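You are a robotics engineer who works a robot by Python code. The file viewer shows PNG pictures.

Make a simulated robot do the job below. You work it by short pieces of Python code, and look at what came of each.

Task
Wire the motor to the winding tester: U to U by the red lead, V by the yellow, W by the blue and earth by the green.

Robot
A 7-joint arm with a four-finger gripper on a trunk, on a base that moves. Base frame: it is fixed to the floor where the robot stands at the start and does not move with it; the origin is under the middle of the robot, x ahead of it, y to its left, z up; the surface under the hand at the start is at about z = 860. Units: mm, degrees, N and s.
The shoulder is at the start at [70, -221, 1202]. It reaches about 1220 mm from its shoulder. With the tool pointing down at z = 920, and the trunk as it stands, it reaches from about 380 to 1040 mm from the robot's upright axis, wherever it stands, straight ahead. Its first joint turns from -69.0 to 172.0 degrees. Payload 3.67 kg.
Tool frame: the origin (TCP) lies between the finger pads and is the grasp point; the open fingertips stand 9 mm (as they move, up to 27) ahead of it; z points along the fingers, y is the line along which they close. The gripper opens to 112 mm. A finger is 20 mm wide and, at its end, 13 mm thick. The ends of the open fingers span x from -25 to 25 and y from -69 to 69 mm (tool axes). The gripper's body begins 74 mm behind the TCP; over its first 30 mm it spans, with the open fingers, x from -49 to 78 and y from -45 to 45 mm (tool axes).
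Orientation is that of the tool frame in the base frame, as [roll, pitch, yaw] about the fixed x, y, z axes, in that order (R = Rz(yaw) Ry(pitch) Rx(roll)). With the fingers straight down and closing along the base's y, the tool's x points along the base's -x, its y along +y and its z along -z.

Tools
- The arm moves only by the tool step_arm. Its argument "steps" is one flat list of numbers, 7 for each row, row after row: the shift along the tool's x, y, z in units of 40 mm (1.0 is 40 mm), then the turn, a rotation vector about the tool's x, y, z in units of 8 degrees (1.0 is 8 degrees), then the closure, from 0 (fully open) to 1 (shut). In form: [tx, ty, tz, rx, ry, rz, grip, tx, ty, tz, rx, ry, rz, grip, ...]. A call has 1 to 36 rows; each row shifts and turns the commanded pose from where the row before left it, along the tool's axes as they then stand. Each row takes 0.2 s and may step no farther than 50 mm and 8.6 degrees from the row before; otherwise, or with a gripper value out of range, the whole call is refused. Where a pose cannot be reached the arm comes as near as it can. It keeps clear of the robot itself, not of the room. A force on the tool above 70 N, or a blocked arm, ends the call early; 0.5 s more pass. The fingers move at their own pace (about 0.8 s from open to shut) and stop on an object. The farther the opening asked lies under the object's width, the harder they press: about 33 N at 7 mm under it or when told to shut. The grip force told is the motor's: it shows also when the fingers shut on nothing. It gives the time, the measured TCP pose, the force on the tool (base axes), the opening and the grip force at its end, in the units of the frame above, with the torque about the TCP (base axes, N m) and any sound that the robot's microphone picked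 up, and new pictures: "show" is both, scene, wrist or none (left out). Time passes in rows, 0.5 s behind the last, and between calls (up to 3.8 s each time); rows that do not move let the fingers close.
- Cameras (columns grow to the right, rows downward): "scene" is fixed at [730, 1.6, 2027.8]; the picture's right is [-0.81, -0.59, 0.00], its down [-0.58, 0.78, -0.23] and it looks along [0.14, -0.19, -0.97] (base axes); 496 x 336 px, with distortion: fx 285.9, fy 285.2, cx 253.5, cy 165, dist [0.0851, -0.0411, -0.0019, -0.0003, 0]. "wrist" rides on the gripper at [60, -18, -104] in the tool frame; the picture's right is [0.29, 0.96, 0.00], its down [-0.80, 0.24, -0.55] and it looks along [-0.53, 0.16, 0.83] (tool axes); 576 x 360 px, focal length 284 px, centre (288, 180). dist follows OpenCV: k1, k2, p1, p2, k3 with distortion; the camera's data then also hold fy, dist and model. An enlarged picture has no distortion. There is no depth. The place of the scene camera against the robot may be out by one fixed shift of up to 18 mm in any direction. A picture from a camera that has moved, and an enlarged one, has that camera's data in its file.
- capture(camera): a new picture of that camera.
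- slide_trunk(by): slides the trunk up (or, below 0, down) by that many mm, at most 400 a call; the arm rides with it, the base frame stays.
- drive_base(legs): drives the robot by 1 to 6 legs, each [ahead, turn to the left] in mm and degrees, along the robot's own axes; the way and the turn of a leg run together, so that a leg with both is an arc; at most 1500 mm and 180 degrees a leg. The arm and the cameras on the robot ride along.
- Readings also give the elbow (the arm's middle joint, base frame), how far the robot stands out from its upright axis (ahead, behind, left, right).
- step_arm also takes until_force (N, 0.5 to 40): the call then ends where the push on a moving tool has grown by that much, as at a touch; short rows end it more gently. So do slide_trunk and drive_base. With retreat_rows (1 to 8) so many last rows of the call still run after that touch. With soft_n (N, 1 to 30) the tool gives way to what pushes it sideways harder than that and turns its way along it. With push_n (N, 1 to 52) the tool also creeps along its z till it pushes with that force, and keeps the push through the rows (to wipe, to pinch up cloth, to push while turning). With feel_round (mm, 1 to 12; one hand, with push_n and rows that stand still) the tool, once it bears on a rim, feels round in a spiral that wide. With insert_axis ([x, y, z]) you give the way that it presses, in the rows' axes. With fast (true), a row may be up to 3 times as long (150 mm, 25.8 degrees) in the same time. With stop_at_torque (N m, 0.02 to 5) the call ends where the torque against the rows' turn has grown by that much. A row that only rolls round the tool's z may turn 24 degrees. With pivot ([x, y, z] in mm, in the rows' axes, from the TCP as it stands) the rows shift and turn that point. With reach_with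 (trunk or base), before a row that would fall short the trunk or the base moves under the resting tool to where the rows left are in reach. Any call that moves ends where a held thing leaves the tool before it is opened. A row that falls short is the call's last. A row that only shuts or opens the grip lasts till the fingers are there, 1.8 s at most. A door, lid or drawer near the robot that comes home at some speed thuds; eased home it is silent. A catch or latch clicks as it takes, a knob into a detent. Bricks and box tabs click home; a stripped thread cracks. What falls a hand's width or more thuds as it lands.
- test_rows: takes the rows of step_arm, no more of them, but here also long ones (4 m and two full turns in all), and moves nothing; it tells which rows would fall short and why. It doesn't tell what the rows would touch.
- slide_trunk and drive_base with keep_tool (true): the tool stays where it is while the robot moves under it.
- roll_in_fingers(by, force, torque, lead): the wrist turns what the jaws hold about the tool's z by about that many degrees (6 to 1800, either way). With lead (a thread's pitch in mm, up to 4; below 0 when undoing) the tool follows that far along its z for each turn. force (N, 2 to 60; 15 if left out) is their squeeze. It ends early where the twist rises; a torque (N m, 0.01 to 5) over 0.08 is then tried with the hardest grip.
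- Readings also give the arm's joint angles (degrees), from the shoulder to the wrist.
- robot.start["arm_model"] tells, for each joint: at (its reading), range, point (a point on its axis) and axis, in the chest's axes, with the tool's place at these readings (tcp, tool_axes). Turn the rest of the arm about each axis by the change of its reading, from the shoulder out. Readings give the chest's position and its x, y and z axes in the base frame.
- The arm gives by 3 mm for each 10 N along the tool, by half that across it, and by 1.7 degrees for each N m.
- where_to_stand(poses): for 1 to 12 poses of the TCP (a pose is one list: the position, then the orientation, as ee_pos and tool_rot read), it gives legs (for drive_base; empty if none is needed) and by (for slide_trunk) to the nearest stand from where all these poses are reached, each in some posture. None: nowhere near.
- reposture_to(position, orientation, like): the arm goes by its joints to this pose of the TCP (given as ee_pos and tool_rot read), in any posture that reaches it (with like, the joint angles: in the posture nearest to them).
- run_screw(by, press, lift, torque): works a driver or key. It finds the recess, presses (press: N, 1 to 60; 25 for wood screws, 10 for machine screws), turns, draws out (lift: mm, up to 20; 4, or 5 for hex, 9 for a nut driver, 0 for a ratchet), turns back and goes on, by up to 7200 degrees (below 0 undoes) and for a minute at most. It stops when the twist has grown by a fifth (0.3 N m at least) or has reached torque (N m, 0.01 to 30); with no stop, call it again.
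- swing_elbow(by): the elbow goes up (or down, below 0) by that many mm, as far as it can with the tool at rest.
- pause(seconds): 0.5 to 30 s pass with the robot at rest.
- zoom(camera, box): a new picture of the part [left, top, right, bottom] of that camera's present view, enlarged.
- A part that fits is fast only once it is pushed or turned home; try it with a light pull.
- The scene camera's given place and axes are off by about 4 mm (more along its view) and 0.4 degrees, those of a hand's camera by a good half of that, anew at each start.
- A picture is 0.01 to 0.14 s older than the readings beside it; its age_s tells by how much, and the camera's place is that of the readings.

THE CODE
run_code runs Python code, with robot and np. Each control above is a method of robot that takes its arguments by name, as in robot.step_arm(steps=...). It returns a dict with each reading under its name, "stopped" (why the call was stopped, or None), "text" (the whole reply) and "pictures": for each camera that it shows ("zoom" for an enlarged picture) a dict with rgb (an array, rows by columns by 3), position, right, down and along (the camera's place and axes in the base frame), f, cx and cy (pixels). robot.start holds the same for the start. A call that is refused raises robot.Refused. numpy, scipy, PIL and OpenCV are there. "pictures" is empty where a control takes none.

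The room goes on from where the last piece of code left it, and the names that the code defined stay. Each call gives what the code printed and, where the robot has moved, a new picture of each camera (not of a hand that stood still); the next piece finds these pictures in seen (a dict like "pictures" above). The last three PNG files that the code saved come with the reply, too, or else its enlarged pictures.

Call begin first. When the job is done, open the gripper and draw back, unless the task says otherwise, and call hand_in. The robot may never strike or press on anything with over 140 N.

Request:
begin()

```text
The code runs in /workdir/runs/start0.
t: 0.0
ee_pos: [521.3, 135.4, 1279.8]
tool_rot: [-180.0, 0.1, -180.0]
wrist_force: [-0.4, -0.4, 0.3]
ft_torque: [0.02, 0.01, 0.0]
grip_width: 112.2
grasp_force: 0.0
joint angles: [168.9, -4.5, 40.3, 107.9, -4.3, -60.7, 42.5]
elbow: [196.1, -157.5, 1700.4]
trunk travel left (down, up): [-650.0, 190.0]
robot x, y, heading: [0.8, -2.7, -0.0]
stands out: [588.0, 280.0, 300.0, 300.0]
chest position: [0.3, -0.6, 1202.1]
chest axes: [[1.0, 0.0, -0.0001], [0.0, 1.0, 0.0001], [0.0001, -0.0001, 1.0]]
at 0 s; pictures: scene, wrist
```

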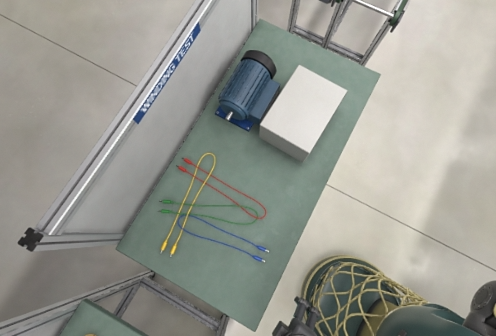

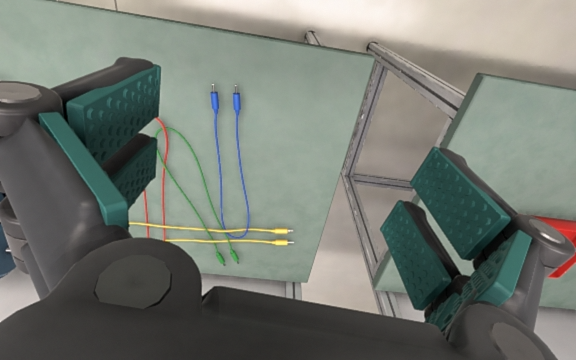

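```python
import numpy as np, cv2, json
from PIL import Image
print(robot.start.keys())
print(robot.start["arm_model"])
for k,v in robot.start["pictures"].items():
    print(k,{a:b for a,b in v.items() if a!='rgb'})
z=robot.zoom(camera="scene",box=[200,40,360,170])
print(z['text'])
Image.fromarray(z['pictures']['zoom']['rgb']).save('a.png')
z=robot.zoom(camera="scene",box=[140,140,300,275])
Image.fromarray(z['pictures']['zoom']['rgb']).save('b.png')
print({a:b for a,b in z['pictures']['zoom'].items() if a!='rgb'})
```

```text
dict_keys(['stopped', 'text', 't', 'ee_pos', 'tool_rot', 'wrist_force', 'ft_torque', 'grip_width', 'grasp_force', 'joint angles', 'elbow', 'trunk travel left (down, up)', 'robot x, y, heading', 'stands out', 'chest position', 'chest axes', 'pictures', 'arm_model'])
{'at': [168.87, -4.53, 40.33, 107.95, -4.33, -60.72, 42.51], 'range': [[-66.0, 170.0], [-23.0, 147.0], [-147.0, 147.0], [2.0, 144.0], [-164.0, 164.0], [-115.0, 115.0], [-172.0, 172.0]], 'point': [[69.9, -136.0, 0.1], [69.9, -221.3, 0.1], [99.9, -209.0, 152.7], [196.8, -156.7, 501.5], [310.6, -56.1, 458.2], [520.5, 136.3, 298.6], [520.5, 136.3, 243.6]], 'axis': [[0.0, -1.0, 0.0001], [0.9812, 0.0, -0.1929], [0.1923, 0.079, 0.9782], [-0.6466, 0.76, 0.0657], [0.643, 0.5894, -0.4891], [0.6758, -0.7371, 0.0001], [0.0001, -0.0001, -1.0]], 'slides': [False, False, False, False, False, False, False], 'tcp': [520.5, 136.3, 77.1], 'tool_axes': [[-1.0, 0.0, -0.0001], [0.0, 1.0, -0.0001], [0.0001, -0.0001, -1.0]]}
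scene {'position': array([7.3000e+02, 1.6000e+00, 2.0278e+03]), 'right': array([-0.8064, -0.5914,  0.    ]), 'down': array([-0.5752,  0.7843, -0.2325]), 'along': array([ 0.1375, -0.1875, -0.9726]), 'f': 285.9, 'cx': 253.5, 'cy': 165.0, 'fy': 285.2, 'dist': array([ 0.0851, -0.0411, -0.0019, -0.0003,  0.    ]), 'model': 'radial', 'age_s': 0.076}
wrist {'position': array([ 459.8,  118.6, 1381.7]), 'right': array([-2.885e-01,  9.575e-01,  8.000e-04]), 'down': array([0.7976, 0.2399, 0.5534]), 'along': array([ 0.5298,  0.1603, -0.8329]), 'f': 283.7, 'cx': 288.0, 'cy': 180.0, 'age_s': 0.03}
2.58 times; it has an f, cx and cy of its own
{'position': array([7.3000e+02, 1.6000e+00, 2.0278e+03]), 'right': array([-0.8064, -0.5914,  0.    ]), 'down': array([-0.5752,  0.7843, -0.2325]), 'along': array([ 0.1375, -0.1875, -0.9726]), 'f': 704.5, 'cx': 328.7, 'cy': 61.6, 'age_s': 0.076}
at 0 s; pictures: a.png, b.png
```

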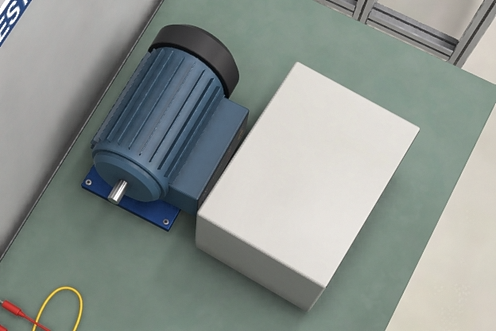

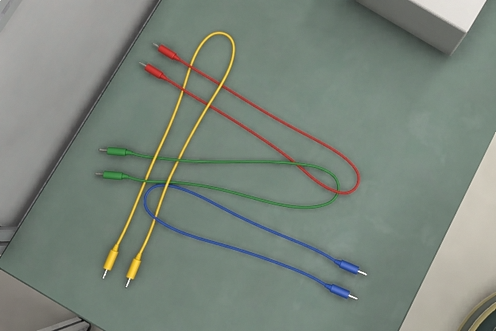

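```python
from scipy.spatial.transform import Rotation as Rot
np.set_printoptions(precision=1,suppress=True,linewidth=150)
def ray(p,u,v):
    if 'dist' in p and p['dist'] is not None:
        K=np.array([[p['f'],0,p['cx']],[0,p.get('fy',p['f']),p['cy']],[0,0,1.]])
        x,y=cv2.undistortPoints(np.array([[[u,v]]],float),K,np.array(p['dist'],float))[0,0]
    else:
        x,y=(u-p['cx'])/p['f'],(v-p['cy'])/p['f']
    d=np.array(p['along'])+x*np.array(p['right'])+y*np.array(p['down'])
    return np.array(p['position'],float),d/np.linalg.norm(d)
def onz(p,u,v,z):
    o,d=ray(p,u,v); return o+d*(z-o[2])/d[2]
def onplane(p,u,v,p0,n):
    o,d=ray(p,u,v); return o+d*np.dot(np.array(p0)-o,n)/np.dot(d,n)
def proj(p,X):
    d=np.array(X,float)-p['position']; z=d@p['along']
    return np.array([p['cx']+p['f']*(d@p['right'])/z,p['cy']+p['f']*(d@p['down'])/z])
def tri(obs):
    A=np.zeros((3,3));b=np.zeros(3)
    R=[]
    for p,u,v in obs:
        o,d=ray(p,u,v); M=np.eye(3)-np.outer(d,d); A+=M;b+=M@o;R.append((o,M))
    X=np.linalg.solve(A,b)
    return X,[round(float(np.linalg.norm(M@(X-o))),2) for o,M in R]
S0=robot.start['pictures']['scene']
zb=z['pictures']['zoom']
for n,(u,v) in dict(c1=(260,19),c2=(381,73),c3=(254,329),c4=(117,248),boxbot=(303,160),motorplate1=(215,114),motorplate2=(249,130)).items(): print(n,onz(S0,u,v,860))
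for n,(u,v) in dict(r1=(166,52),r2=(153,71),g1=(114,151),g2=(112,175),y1=(110,260),y2=(133,270),b1=(348,267),b2=(339,291)).items(): print(n,onz(zb,u,v,867))
for h in (980,1000,1020):
  print([onz(S0,u,v,h) for u,v in [(299,66),(348,91),(309,154),(260,123)]])
```

```text
c1 [1286.1 -808.3  860. ]
c2 [ 686.9 -897.8  860. ]
c3 [530.7 270.1 860. ]
c4 [1123.7  353.4  860. ]
boxbot [ 739.9 -364.1  860. ]
motorplate1 [1166.2 -309.1  860. ]
motorplate2 [1002.9 -337.6  860. ]
r1 [1127.   -72.2  867. ]
r2 [1123.7  -33.5  867. ]
g1 [1089.4  108.5  867. ]
g2 [1066.7  140.3  867. ]
y1 [982.5 244.2 867. ]
y2 [943.3 234.3 867. ]
b1 [671.7  29.5 867. ]
b2 [661.8  67.2 867. ]
[array([ 973.8, -642.8,  980. ]), array([ 754.8, -664.7,  980. ]), array([ 733.8, -359.4,  980. ]), array([ 957.4, -351.3,  980. ])]
[array([ 969.1, -630.5, 1000. ]), array([ 754.3, -652. , 1000. ]), array([ 733.8, -352.5, 1000. ]), array([ 953.1, -344.6, 1000. ])]
[array([ 964.5, -618.2, 1020. ]), array([ 753.9, -639.2, 1020. ]), array([ 733.7, -345.6, 1020. ]), array([ 948.7, -337.9, 1020. ])]
at 0 s; pictures: none, as the robot has not moved
```

```python
st={'r':robot.start}
def RM(rpy): return Rot.from_euler('xyz',rpy,degrees=True).as_matrix()
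def RPY(R): return Rot.from_matrix(R).as_euler('xyz',degrees=True)
def cur():
    r=st['r']; return np.array(r['ee_pos'],float),RM(r['tool_rot'])
def rows_to(p0,R0,p1,R1,g,mm=45,deg=7.5):
    p1=np.array(p1,float)
    rv=Rot.from_matrix(R0.T@R1).as_rotvec()
    n=max(1,int(np.ceil(max(np.linalg.norm(p1-p0)/mm,np.degrees(np.linalg.norm(rv))/deg))))
    rows=[];R=R0.copy();dp=(p1-p0)/n;dR=Rot.from_rotvec(rv/n).as_matrix()
    for i in range(n):
        rows.append(list(R.T@dp/40)+list(np.degrees(rv/n)/8)+[g]); R=R@dR
    return rows
def flat(rows): return [float(x) for r in rows for x in r]
def brief(r):
    print('t',r['t'],'pos',np.array(r['ee_pos']),'rot',np.array(r['tool_rot']),'F',np.array(r['wrist_force']),'T',r['ft_torque'],'w',r['grip_width'],'gf',r['grasp_force'],'stop',r['stopped'])
    print('   J',r['joint angles'],'elbow',r['elbow'],'trunk',r['trunk travel left (down, up)'])
G={'g':0.0}
def step(rows,**kw):
    r=robot.step_arm(steps=flat(rows),**kw); st['r']=r; G['g']=rows[-1][6]; return r
def path_rows(wps,g=None,mm=45,deg=7.5):
    p,R=cur(); rows=[]
    g=G['g'] if g is None else g
    for p1,R1 in wps:
        R1=R if R1 is None else R1
        rows+=rows_to(p,R,p1,R1,g,mm,deg); p=np.array(p1,float);R=R1
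    return rows
def go(p1,R1=None,g=None,mm=45,deg=7.5,quiet=False,**kw):
    return gop([(p1,R1)],g,mm,deg,quiet,**kw)
def gop(wps,g=None,mm=45,deg=7.5,quiet=False,**kw):
    rows=path_rows(wps,g,mm,deg)
    for i in range(0,len(rows),36):
        r=step(rows[i:i+36],**kw)
        if r['stopped']: break
    if not quiet: brief(r)
    return r
def test(wps):
    p,R=cur(); rows=[]
    for p1,R1 in wps:
        R1=R if R1 is None else R1
        rv=Rot.from_matrix(R.T@R1).as_rotvec(); p1=np.array(p1,float)
        rows.append(list(R.T@(p1-p)/40)+list(np.degrees(rv)/8)+[G['g']]); p=p1;R=R1
    r=robot.test_rows(steps=flat(rows)); print(r['text']); return r
def Rz(a): return Rot.from_euler('z',a,degrees=True).as_matrix()
def Ry(a): return Rot.from_euler('y',a,degrees=True).as_matrix()
def Rx(a): return Rot.from_euler('x',a,degrees=True).as_matrix()
RD=np.diag([-1.,1,-1])
def ori(yaw,tilt,roll=0):  # tilt: fingers swing forward from straight down
    return Rz(yaw)@Ry(-tilt)@RD@Rz(roll)
def save(p,name,scale=1):
    im=Image.fromarray(p['rgb'])
    if scale!=1: im=im.resize((int(im.width*scale),int(im.height*scale)),Image.LANCZOS)
    im.save(name)
def zoom(cam,box,name=None,scale=1):
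    p=robot.zoom(camera=cam,box=[int(b) for b in box])['pictures']['zoom']
    if name: save(p,name,scale)
    return p
def cap(cam='wrist'):
    return robot.capture(camera=cam)['pictures'][cam]
print(ori(0,30))
test([([520,-200,1250],ori(0,10)),([520,-500,1150],ori(0,25))])
```

```text
[[-0.9  0.   0.5]
 [ 0.   1.   0. ]
 [-0.5  0.  -0.9]]
every row is in reach
at 0 s; pictures: scene, wrist
```

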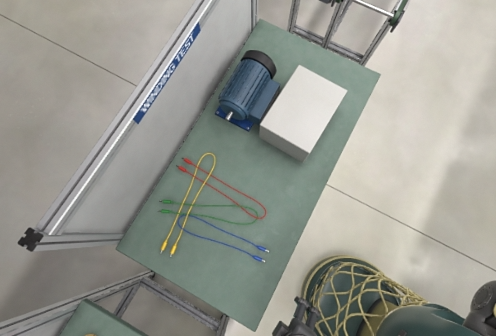

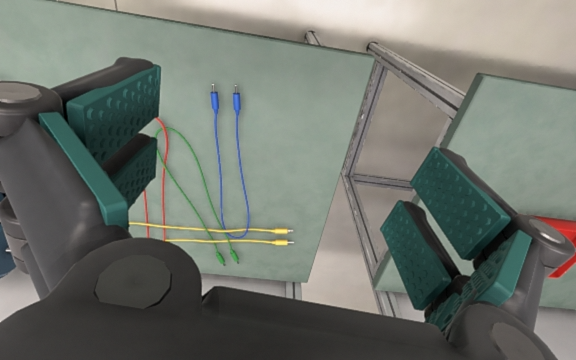

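```python
r=gop([([520,-200,1270],ori(0,10)),([540,-500,1150],ori(0,15))])
```

```text
t 4.5 pos [ 541.2 -500.  1150. ] rot [179.8  14.6 179.9] F [ 0.5  0.3 -0.5] T [0.01, -0.02, -0.01] w 112.2 gf 0.1 stop None
   J [153.9, 90.9, 48.0, 125.5, -86.4, -96.2, 35.1] elbow [102.0, -740.4, 1209.1] trunk [-650.0, 190.0]
at 4 s; pictures: scene, wrist
```

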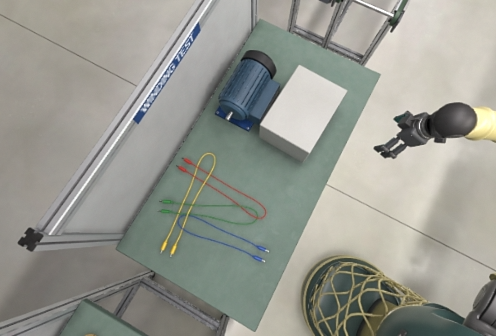

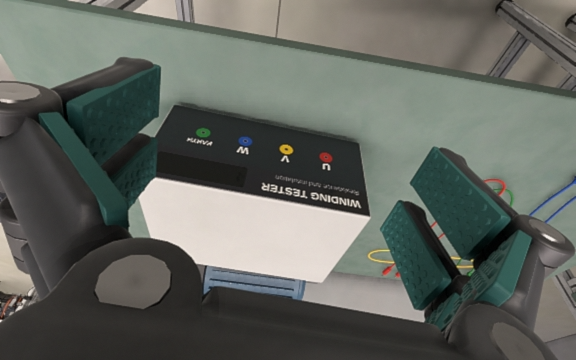

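```python
W1=seen['wrist']
Z1=zoom('wrist',[150,85,390,235]); Image.fromarray(Z1['rgb'][::-1,::-1]).resize((1152,720),Image.LANCZOS).save('a.png')
test([([600,-500,1300],ori(0,10)),([780,-480,1280],ori(0,5))])
r=gop([([600,-500,1300],ori(0,10)),([780,-480,1280],ori(0,5))])
```

```text
every row is in reach
t 6.8 pos [ 780.5 -475.6 1280. ] rot [-179.9    4.9 -179.8] F [-0.1 -1.1 -0.6] T [-0.01, 0.0, -0.01] w 112.2 gf 0.1 stop None
   J [136.5, 54.3, 54.7, 83.5, -67.4, -92.9, 22.3] elbow [312.0, -629.0, 1423.7] trunk [-650.0, 190.0]
at 7 s; pictures: scene, wrist, a.png
```

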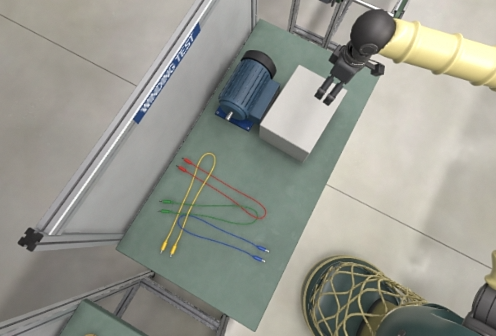

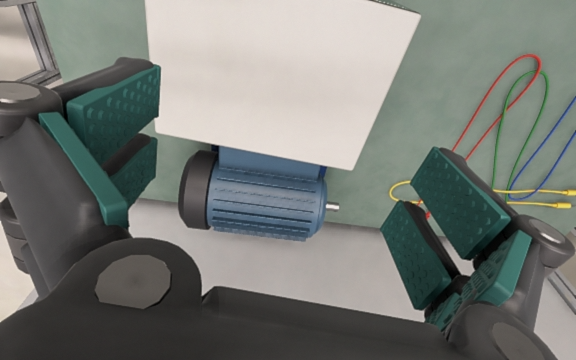

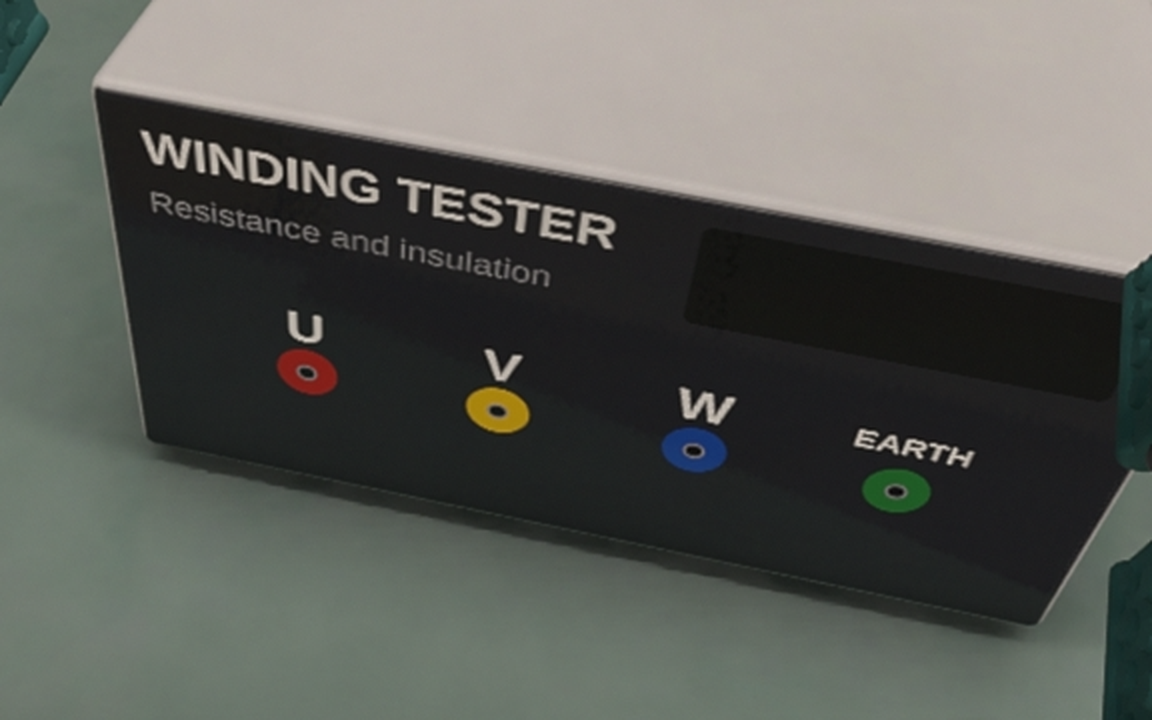

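```python
W2=seen['wrist']
test([([900,-450,1250],ori(0,-15))])
r=go([900,-450,1250],ori(0,-15))
```

```text
every row is in reach
t 8.7 pos [ 901.  -451.8 1250.7] rot [-179.8  -14.6  179.8] F [ 0.2 -0.4 -1.2] T [-0.04, 0.01, 0.01] w 112.2 gf 0.0 stop None
   J [119.4, 32.2, 54.3, 45.3, -58.2, -109.2, 7.0] elbow [479.3, -474.3, 1407.2] trunk [-650.0, 190.0]
at 9 s; pictures: scene, wrist
```

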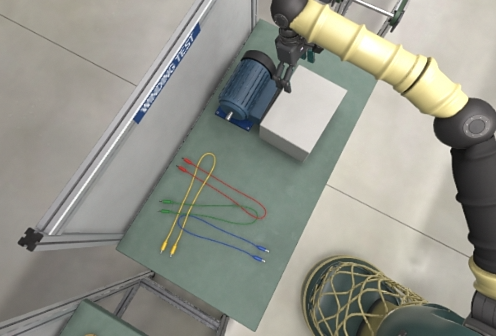

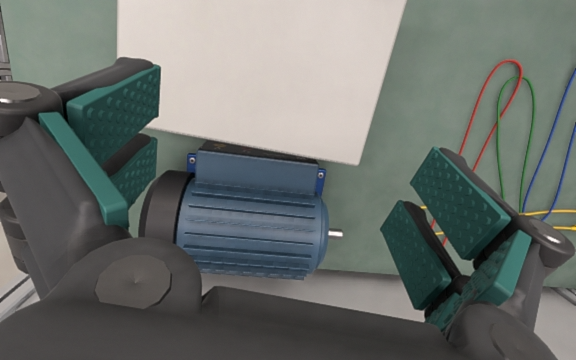

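```python
W3=seen['wrist']
Z3=zoom('wrist',[180,110,340,210]); Image.fromarray(Z3['rgb'][::-1,::-1]).resize((1152,720),Image.LANCZOS).save('a.png')
Z4=zoom('scene',[215,75,305,135],'b.png',2)
print(W3['position'],W3['along'])
```

```text
[ 866.  -467.7 1365.5] [ 0.3  0.2 -0.9]
at 9 s; pictures: a.png, b.png
```

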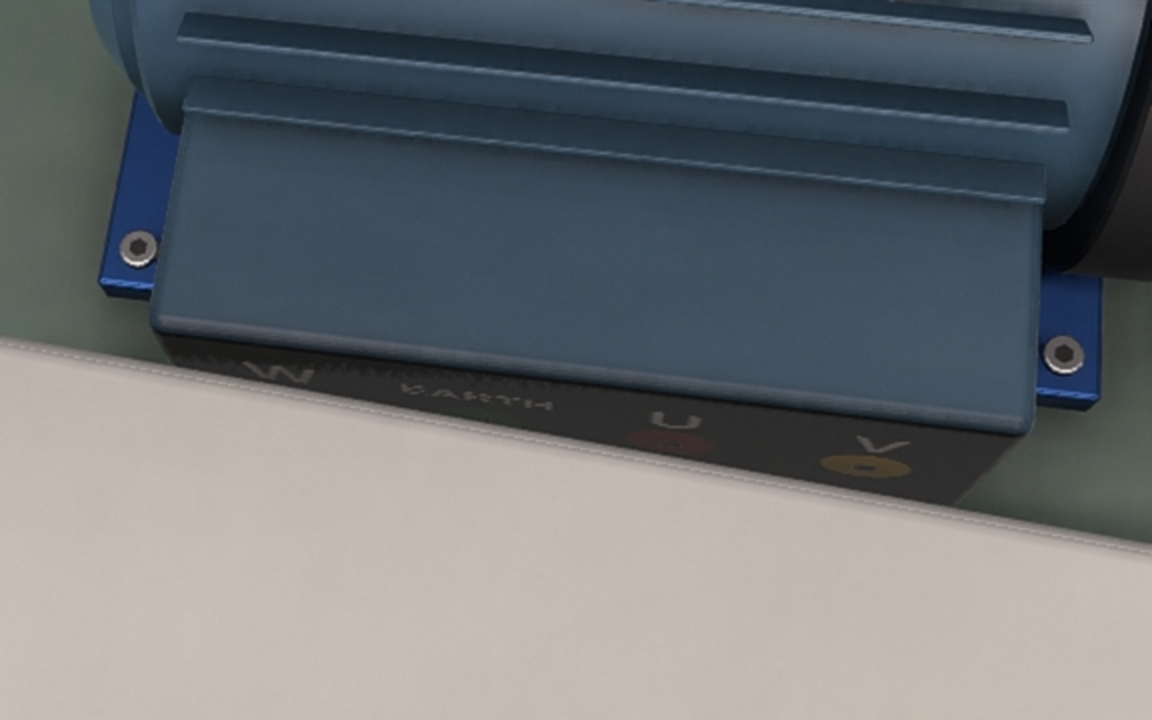

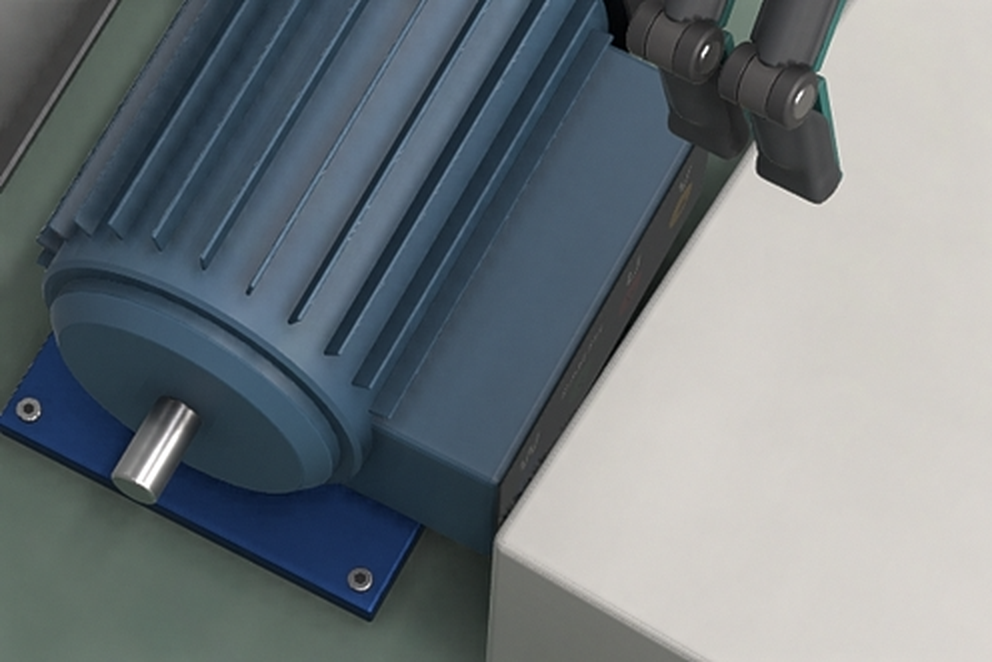

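```python
def unflip(u,v,s=2,W=576,H=360): return (W-1-((u+0.5)/s-0.5), H-1-((v+0.5)/s-0.5))
def uns(u,v,s=2): return ((u+0.5)/s-0.5,(v+0.5)/s-0.5)
print('tester top back left',tri([(W2,353,170),(W3,359,164),(Z4,*uns(497,540))]))
print('tester top front left',tri([(Z1,*unflip(95,85)),(W2,420,13),(S0,309,154)]))
print('termbox top front left',tri([(Z3,*unflip(155,328)),(Z4,*uns(499,481))]))
print('termbox top front right',tri([(Z3,*unflip(1030,432)),(Z4,*uns(694,146))]))
print('V',tri([(Z3,*unflip(866,466)),(Z4,*uns(680,208))]))
print('U',tri([(Z3,*unflip(671,443)),(Z4,*uns(628,298))]))
print('bolt',tri([(Z3,*unflip(138,247)),(Z4,*uns(360,579))]))
print('tester bottom', onz(Z1,*unflip(148,441),860), onz(Z1,*unflip(1037,625),860))
print('top back right',tri([(W2,155,136),(S0,299,66)]))
```

```text
tester top back left (array([ 936.8, -330. , 1024.9]), [3.71, 4.27, 7.85])
tester top front left (array([ 726. , -345.7, 1015.2]), [2.39, 6.32, 7.83])
termbox top front left (array([ 963.2, -367.3,  974.2]), [4.79, 4.79])
termbox top front right (array([1004.2, -550.9,  903. ]), [0.74, 0.74])
V (array([ 984.5, -514.9,  925.5]), [4.17, 4.17])
U (array([ 978.8, -473.2,  925. ]), [4.37, 4.37])
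bolt (array([1002.8, -334. ,  885.9]), [4.54, 4.54])
tester bottom [ 729.  -340.9  860. ] [ 754.2 -646.7  860. ]
top back right (array([ 966.9, -623.7, 1016.6]), [3.15, 3.15])
at 9 s; pictures: none, as the robot has not moved
```

```python
wp=[([880,-300,1280],ori(-30,0)),([900,-150,1200],ori(-82,10)),([925,-170,1080],ori(-82,25))]
test(wp)
```

```text
every row is in reach
at 9 s; pictures: scene, wrist
```

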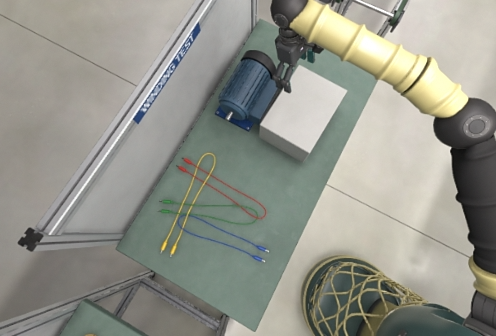

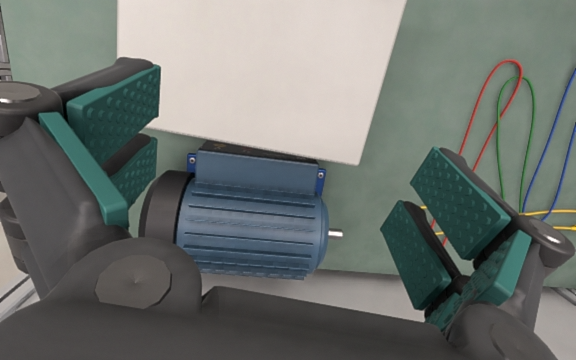

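```python
r=gop([([880,-300,1280],ori(-30,0)),([900,-150,1200],ori(-82,10)),([925,-170,1100],ori(-82,20))])
```

```text
t 12.9 pos [ 922.1 -171.6 1101.9] rot [179.8  19.8  97.9] F [-0.1 -0.3  0. ] T [0.03, -0.01, -0.01] w 112.2 gf 0.0 stop None
   J [124.9, 11.5, 34.7, 71.0, -56.6, -75.2, 118.5] elbow [507.0, -303.8, 1471.7] trunk [-650.0, 190.0]
at 13 s; pictures: scene, wrist
```

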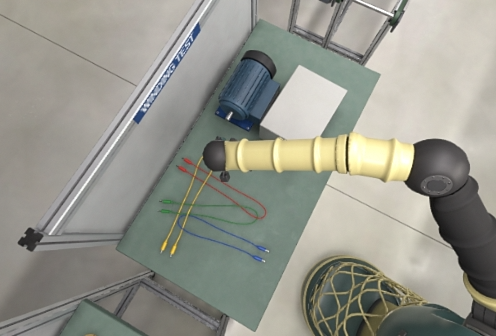

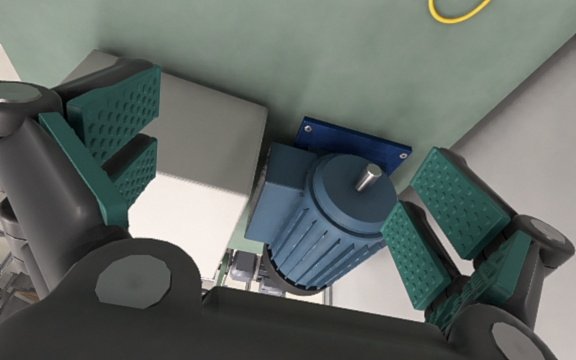

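```python
W5=seen['wrist']
Z5=zoom('wrist',[140,70,428,250]); Image.fromarray(Z5['rgb'][::-1,::-1]).resize((1152,720),Image.LANCZOS).save('a.png')
print(W5['position'])
```

```text
[ 891.   -80.5 1178.4]
at 13 s; pictures: a.png
```

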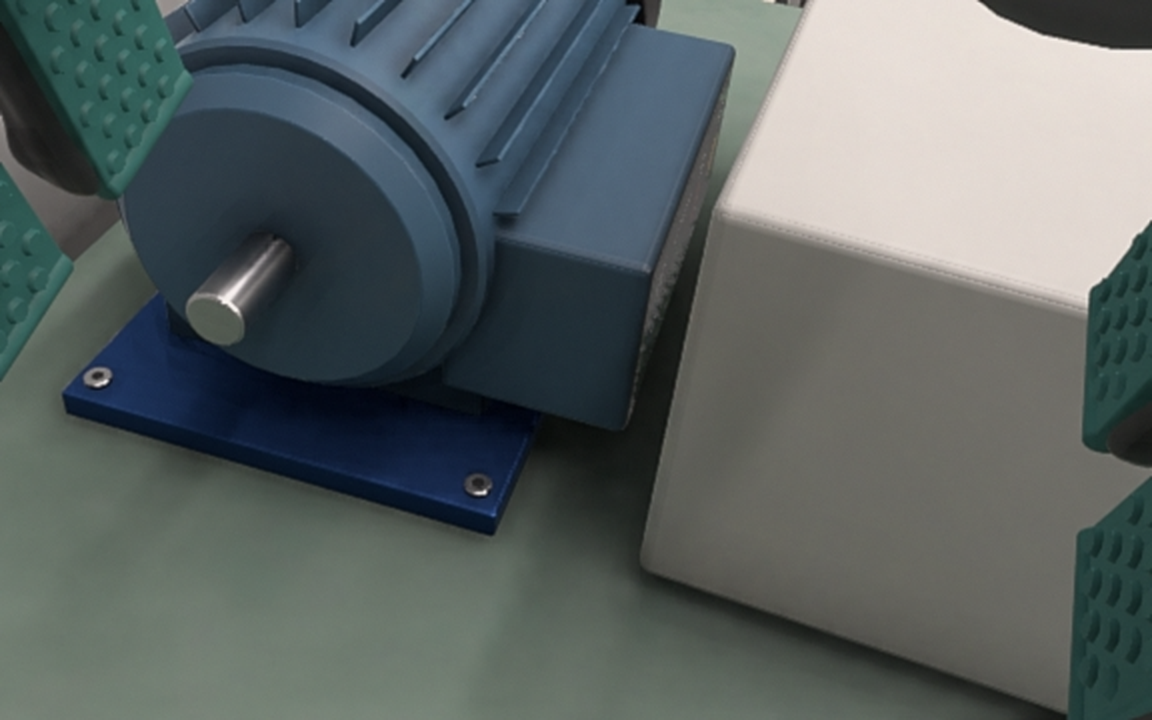

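```python
print('tester top back left',tri([(W2,353,170),(W3,359,164),(Z5,*unflip(718,212))]))
print('tester bottom back left',onz(Z5,*unflip(643,570),860),onz(Z5,*unflip(643,570),866))
print('termbox top front left',tri([(Z3,*unflip(155,328)),(Z5,*unflip(648,271))]))
print('termbox top front right',tri([(Z3,*unflip(1030,432)),(Z5,*unflip(734,46))]))
print('bolt',tri([(Z3,*unflip(138,247)),(Z5,*unflip(478,484))]))
print('plate corner',tri([(Z3,*unflip(106,297)),(Z5,*unflip(492,533))]))
print('tester top front left',tri([(Z1,*unflip(95,85)),(W2,420,13)]))
```

```text
tester top back left (array([ 936. , -326.7, 1018.4]), [0.68, 2.2, 1.58])
tester bottom back left [ 938.9 -337.4  860. ] [ 938.  -332.5  866. ]
termbox top front left (array([ 961.7, -364.8,  964.3]), [1.11, 1.11])
termbox top front right (array([ 985.6, -539.6,  965.2]), [0.71, 0.71])
bolt (array([1001.1, -331.4,  876.7]), [0.53, 0.53])
plate corner (array([ 990.3, -323.9,  863.9]), [1.33, 1.33])
tester top front left (array([ 719.5, -347.5, 1019.2]), [0.41, 0.41])
at 13 s; pictures: none, as the robot has not moved
```

```python
wp=[([850,-100,1200],ori(-30,0)),([780,0,1200],ori(8,-10))]
test(wp)
r=gop(wp)
```

```text
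every row is in reach
t 16.2 pos [ 779.1   -0.  1199.1] rot [-179.7  -10.1 -171.9] F [-0.6  1.1 -0.3] T [-0.08, -0.03, 0.01] w 112.2 gf 0.0 stop None
   J [123.8, 17.9, 62.0, 80.7, -48.7, -88.9, 43.3] elbow [499.1, -349.6, 1471.1] trunk [-650.0, 190.0]
at 16 s; pictures: scene, wrist
```

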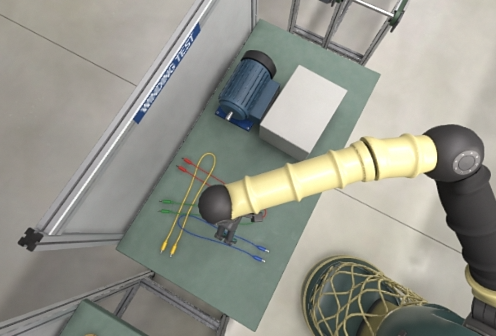

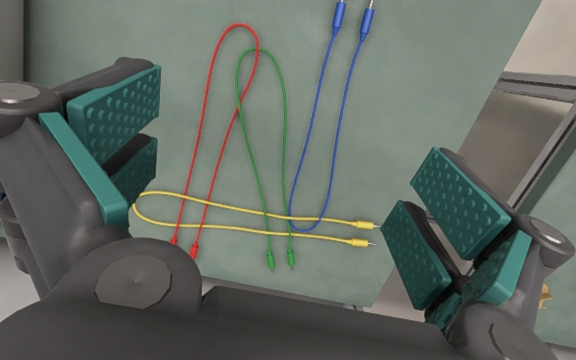

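```python
W6=seen['wrist']
Z6=zoom('wrist',[120,130,390,299],'a.png',2)
Z7=zoom('wrist',[190,10,350,110],'b.png',1.5)
r=go([660,50,1000],ori(8,0))
Z8=zoom('wrist',[200,20,400,145],'c.png',2)
```

```text
t 17.9 pos [661.4  51.8 999.2] rot [ 179.8    0.  -171.9] F [-0.5  0.1  0.5] T [-0.02, 0.02, -0.03] w 112.2 gf 0.1 stop None
   J [121.1, 17.3, 55.1, 107.4, -65.3, -60.4, 66.0] elbow [513.4, -345.8, 1447.0] trunk [-650.0, 190.0]
at 18 s; pictures: scene, wrist, a.png, b.png, c.png
```

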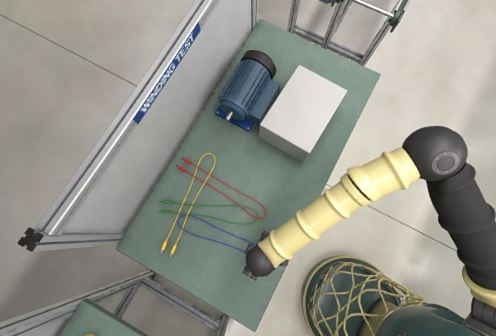

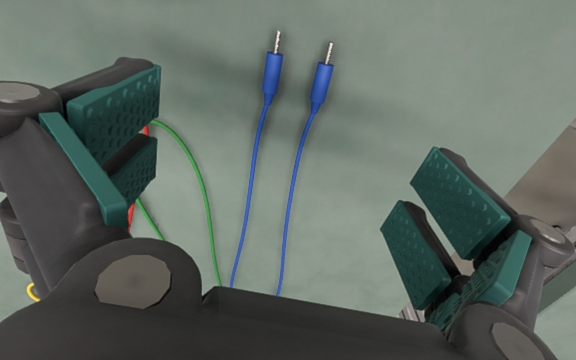

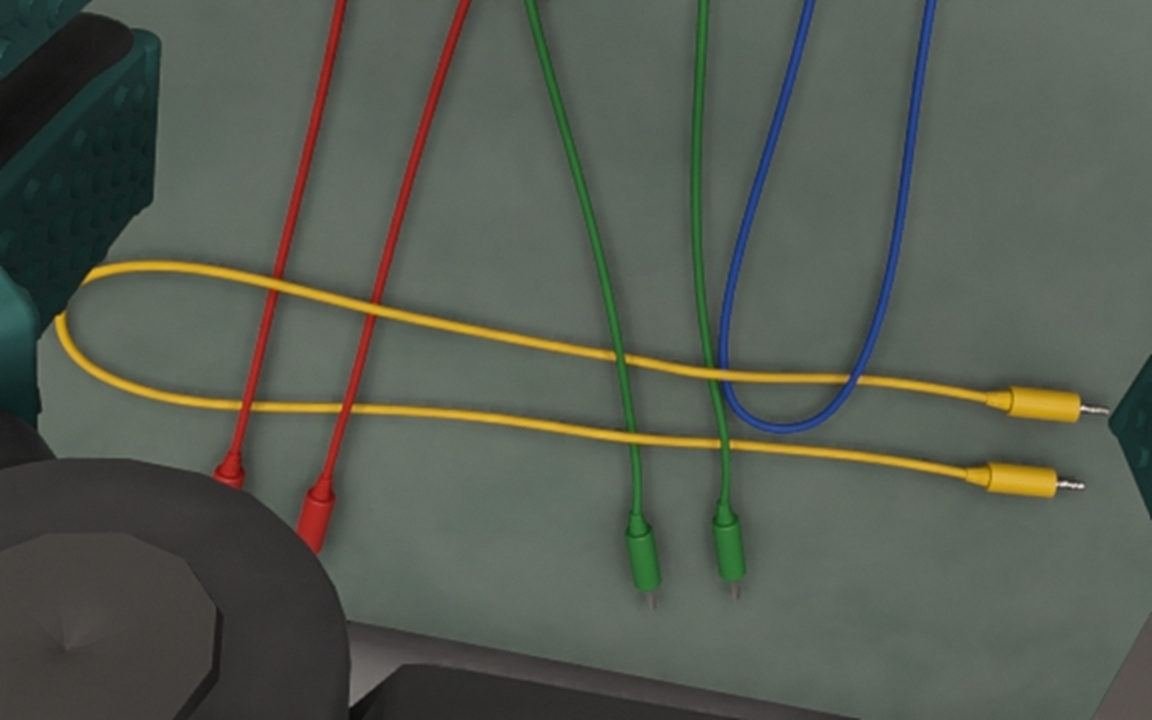

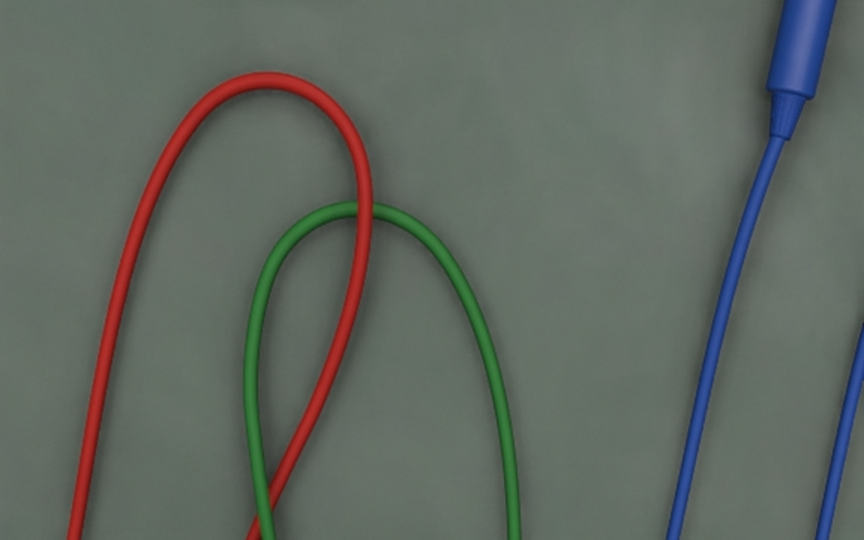

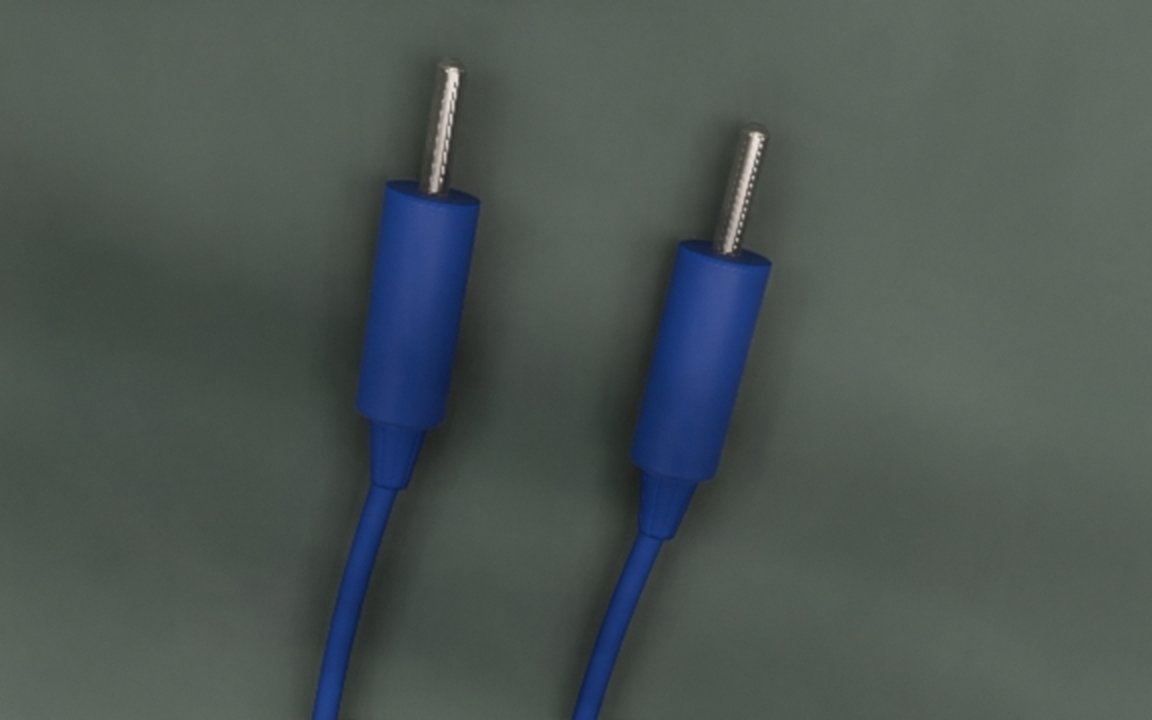

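```python
pts=[(451,60),(434,192),(400,420),(389,488),(387,182),(480,203)]
P=[onz(Z8,*uns(u,v),866.5) for u,v in pts]
print(np.array(P)); print([np.linalg.norm(P[i]-P[i+1]).round(1) for i in (0,1,2,4)])
def plen(p,pts,z=863):
    Q=np.array([onz(p,u,v,z) for u,v in pts]); return np.linalg.norm(np.diff(Q,axis=0),axis=1).sum()
print('red',plen(zb,[(178,60),(260,112),(320,141),(350,163),(358,183),(345,193),(322,186),(290,160),(210,106),(165,80)]))
print('green',plen(zb,[(130,154),(200,162),(290,163),(325,171),(338,190),(325,204),(290,207),(200,189),(128,177)]))
print('blue',plen(zb,[(334,261),(260,227),(200,197),(165,184),(148,190),(147,208),(170,229),(240,249),(290,268),(326,286)]))
print('yellow',plen(zb,[(116,246),(150,170),(185,82),(200,45),(220,32),(234,45),(225,80),(180,155),(160,205),(139,256)]))
A=onz(Z1,*unflip(148,441),866); B=onz(Z1,*unflip(1037,625),866); print(A,B)
d=(B-A)/np.linalg.norm(B-A); n=np.array([d[1],-d[0],0]); print(d*100,n*100)
for nm,(u,v) in dict(U=(307,372),V=(497,411),W=(694,450),E=(896,491),top=(95,87)).items(): print(nm,onplane(Z1,*unflip(u,v),A,n))
r=step([[0,0,0,0,0,0,0.89]]); brief(r)
```

```text
[[628.1  29.5 866.5]
 [643.5  33.8 866.5]
 [673.5  41.5 866.5]
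 [683.5  43.9 866.5]
 [645.   27.6 866.5]
 [642.1  40.  866.5]]
[np.float64(16.0), np.float64(31.0), np.float64(10.2), np.float64(12.7)]
red 760.3471116675263
green 718.6261771594609
blue 676.4636565239499
yellow 805.4711352600555
[ 724.6 -343.7  866. ] [ 749.4 -644.7  866. ]
[  8.2 -99.7   0. ] [-99.7  -8.2   0. ]
U [ 729.4 -401.5  917.1]
V [ 734.4 -462.8  916.6]
W [ 739.5 -524.5  916.7]
E [ 744.6 -586.   916.4]
top [ 724.6 -343.7 1014.4]
t 18.8 pos [661.3  51.6 998.8] rot [ 179.7    0.  -171.9] F [-0.3  0.7 -0.2] T [0.02, -0.01, 0.0] w 12.5 gf 0.1 stop None
   J [121.1, 17.3, 55.1, 107.4, -65.2, -60.3, 66.0] elbow [513.9, -349.4, 1444.8] trunk [-650.0, 190.0]
at 19 s; pictures: scene, wrist
```

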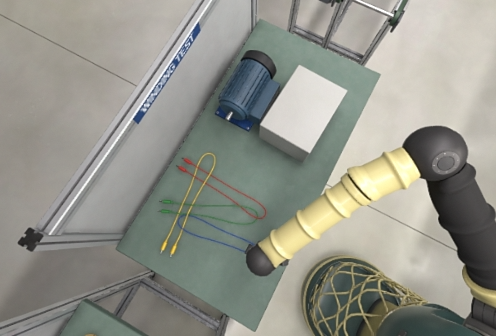

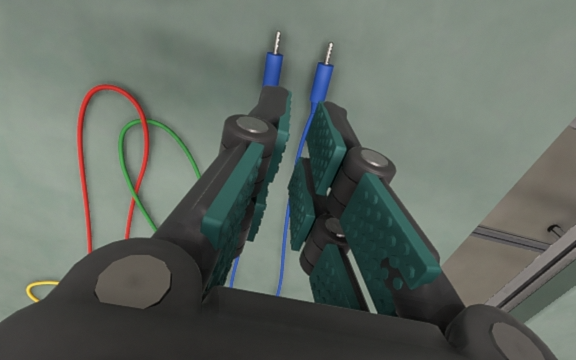

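```python
print('front edge',onz(W1,288,45,860),onz(W1,560,97,860),onz(W1,140,16,860))
print('right edge',onz(W2,50,10,860),onz(W2,62,78,860),onz(W3,3,10,860),onz(W3,12,75,860))
Rp=ori(-85.3,45)
wp=[([760,-80,1100],ori(-40,20)),([825,-230,1020],Rp),([826,-280,925],Rp)]
test(wp)
r=gop(wp,g=0.2)
```

```text
front edge [ 610.9 -499.8  860. ] [ 563.  -119.7  860. ] [ 633.5 -686.   860. ]
right edge [ 891.8 -849.4  860. ] [1006.1 -851.5  860. ] [ 881.  -865.6  860. ] [ 971.6 -855.2  860. ]
every row is in reach
t 22.8 pos [ 822.  -280.5  925.4] rot [-180.    45.2   94.5] F [-0.6  0.4  0.1] T [0.02, 0.0, 0.03] w 89.8 gf 0.0 stop None
   J [121.3, 7.7, 19.5, 90.7, -76.7, -69.5, 144.5] elbow [527.7, -278.9, 1443.9] trunk [-650.0, 190.0]
at 23 s; pictures: scene, wrist
```

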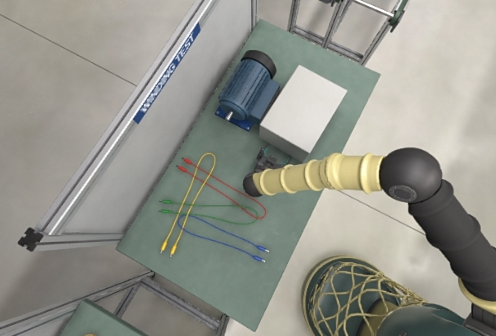

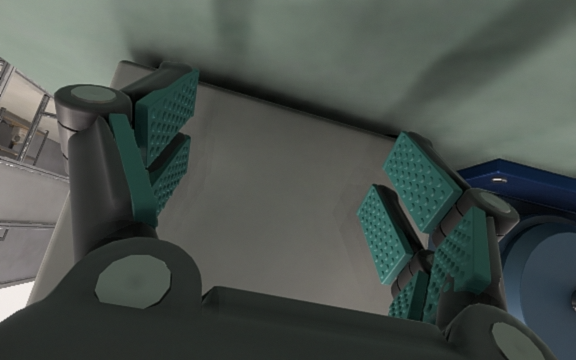

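```python
W9=seen['wrist']
dR=np.array([0.082,-0.9966,0]); dF=np.array([-0.9966,-0.082,0])
p,R=cur()
r=go(p+dR*50,None,mm=5,until_force=30)
print(r['text'])
```

```text
t 25.3 pos [ 826.3 -307.   926.4] rot [-179.9   44.6   94.5] F [-1.4  5.8  0.6] T [-0.05, -0.01, 0.01] w 89.3 gf 1.0 stop stopped in row 10: the force on the tool changed by as much as was asked; the commanded pose now lies on the row's line, as far along as the tool got
   J [121.8, 9.3, 18.0, 90.7, -77.1, -67.9, 143.2] elbow [527.0, -292.8, 1443.4] trunk [-649.0, 191.0]
t: 25.3
ee_pos: [826.3, -307.0, 926.4]
tool_rot: [-179.9, 44.6, 94.5]
wrist_force: [-1.4, 5.8, 0.6]
ft_torque: [-0.05, -0.01, 0.01]
grip_width: 89.3
grasp_force: 1.0
joint angles: [121.8, 9.3, 18.0, 90.7, -77.1, -67.9, 143.2]
elbow: [527.0, -292.8, 1443.4]
joints allow a turn about the tool's z of: [30.0, -310.0]
trunk travel left (down, up): [-649.0, 191.0]
robot x, y, heading: [0.8, -2.7, -0.0]
stands out: [892.0, 280.0, 300.0, 371.0]
chest position: [-0.1, 1.8, 1202.0]
chest axes: [[1.0, 0.0004, -0.0003], [-0.0004, 1.0, -0.001], [0.0003, 0.001, 1.0]]
stopped in row 10: the force on the tool changed by as much as was asked; the commanded pose now lies on the row's line, as far along as the tool got
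at 25 s; pictures: scene, wrist
```

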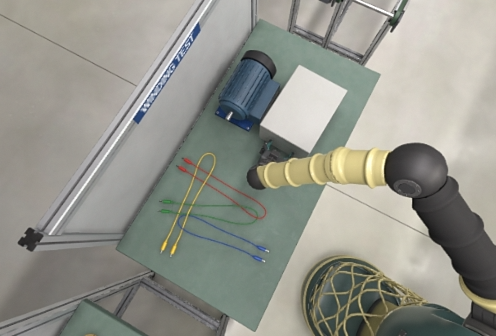

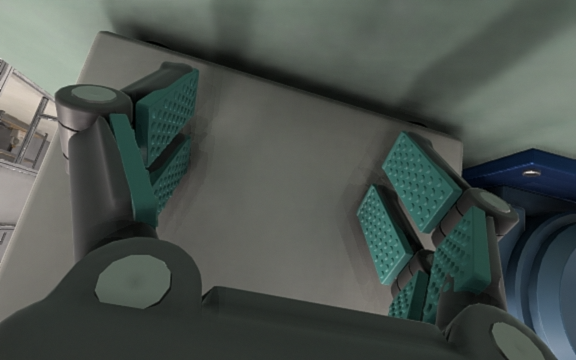

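```python
W10=seen['wrist']
for W,pts in ((W9,[(121,61)]),(W10,[(102,31)])):
    print([onz(W,u,v,866) for u,v in pts])
Z10=zoom('scene',[215,75,305,135],'b.png',2)
Z11=zoom('wrist',[60,0,500,275],'a.png',2)
```

```text
[array([ 717. , -357.4,  866. ])]
[array([ 717.7, -354.4,  866. ])]
at 25 s; pictures: b.png, a.png
```

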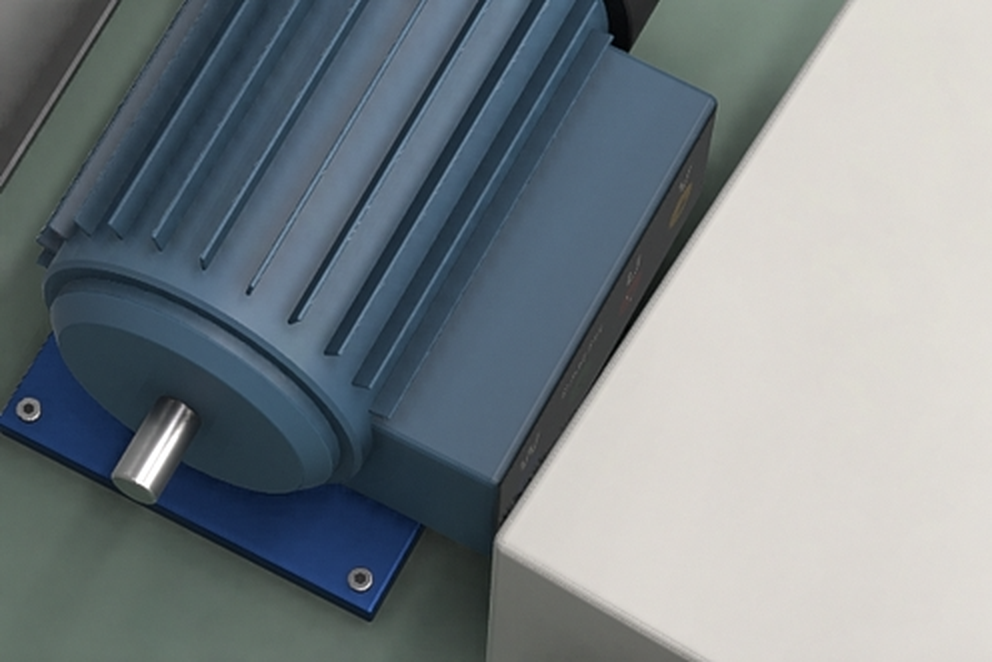

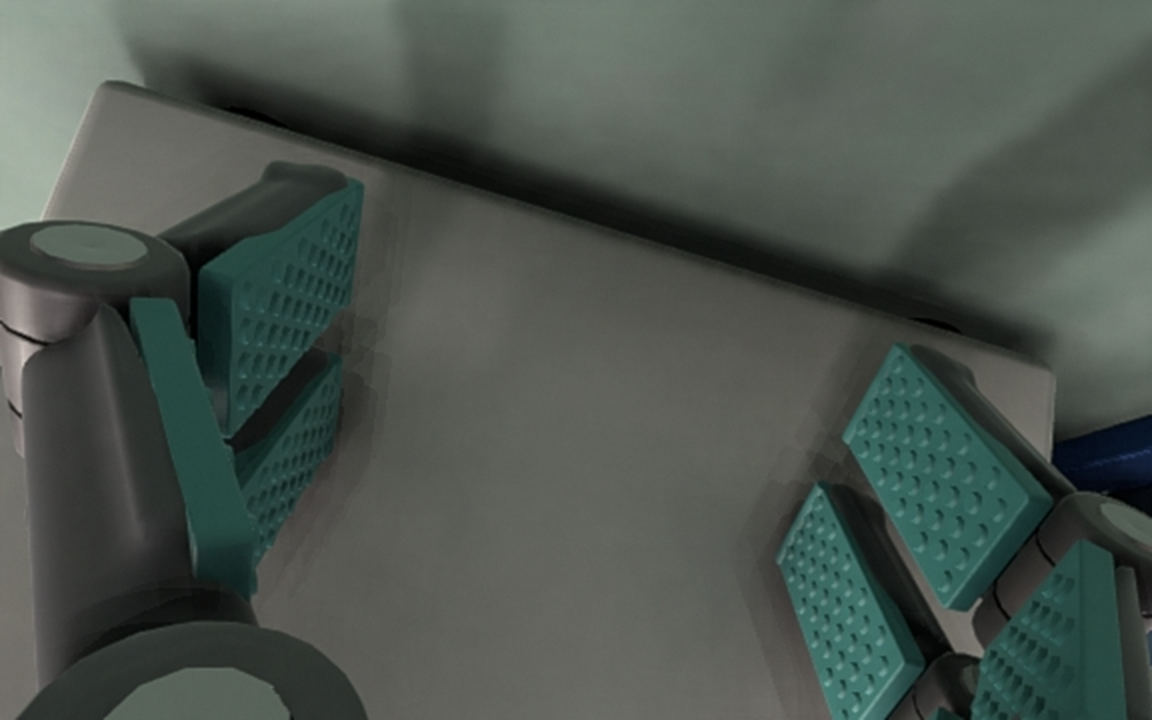

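```python
p0,R=cur()
dt=R.T@dR
def shift_rows(d,n,g=None,R=None):
    R=cur()[1] if R is None else R
    return [list(R.T@np.array(d,float)/n/40)+[0,0,0,G['g'] if g is None else g] for i in range(n)]
tot=0
for d in (15,5,4,4,4,4):
    r=step(shift_rows(dR*d,max(2,d//2))+[[0,0,0,0,0,0,G['g']]]*2); tot+=d
    F=np.array(r['wrist_force']); print(tot,'moved',round(float((np.array(r['ee_pos'])-p0)@dR),1),'F',F,r['tool_rot'],r['grip_width'],r['stopped'])
    if r['stopped'] or np.linalg.norm(F)>52: break
Z12=zoom('scene',[215,75,305,135],'b.png',2)
```

```text
15 moved -0.3 F [-2.1 38.5 -3.3] [-180.0, 44.5, 94.6] 91.8 None
20 moved -0.3 F [-3.6 47.4 -5.3] [-180.0, 44.5, 94.6] 91.9 None
24 moved 3.0 F [-4.  52.7 -3.7] [180.0, 44.7, 94.5] 92.6 None
at 30 s; pictures: scene, wrist, b.png
```

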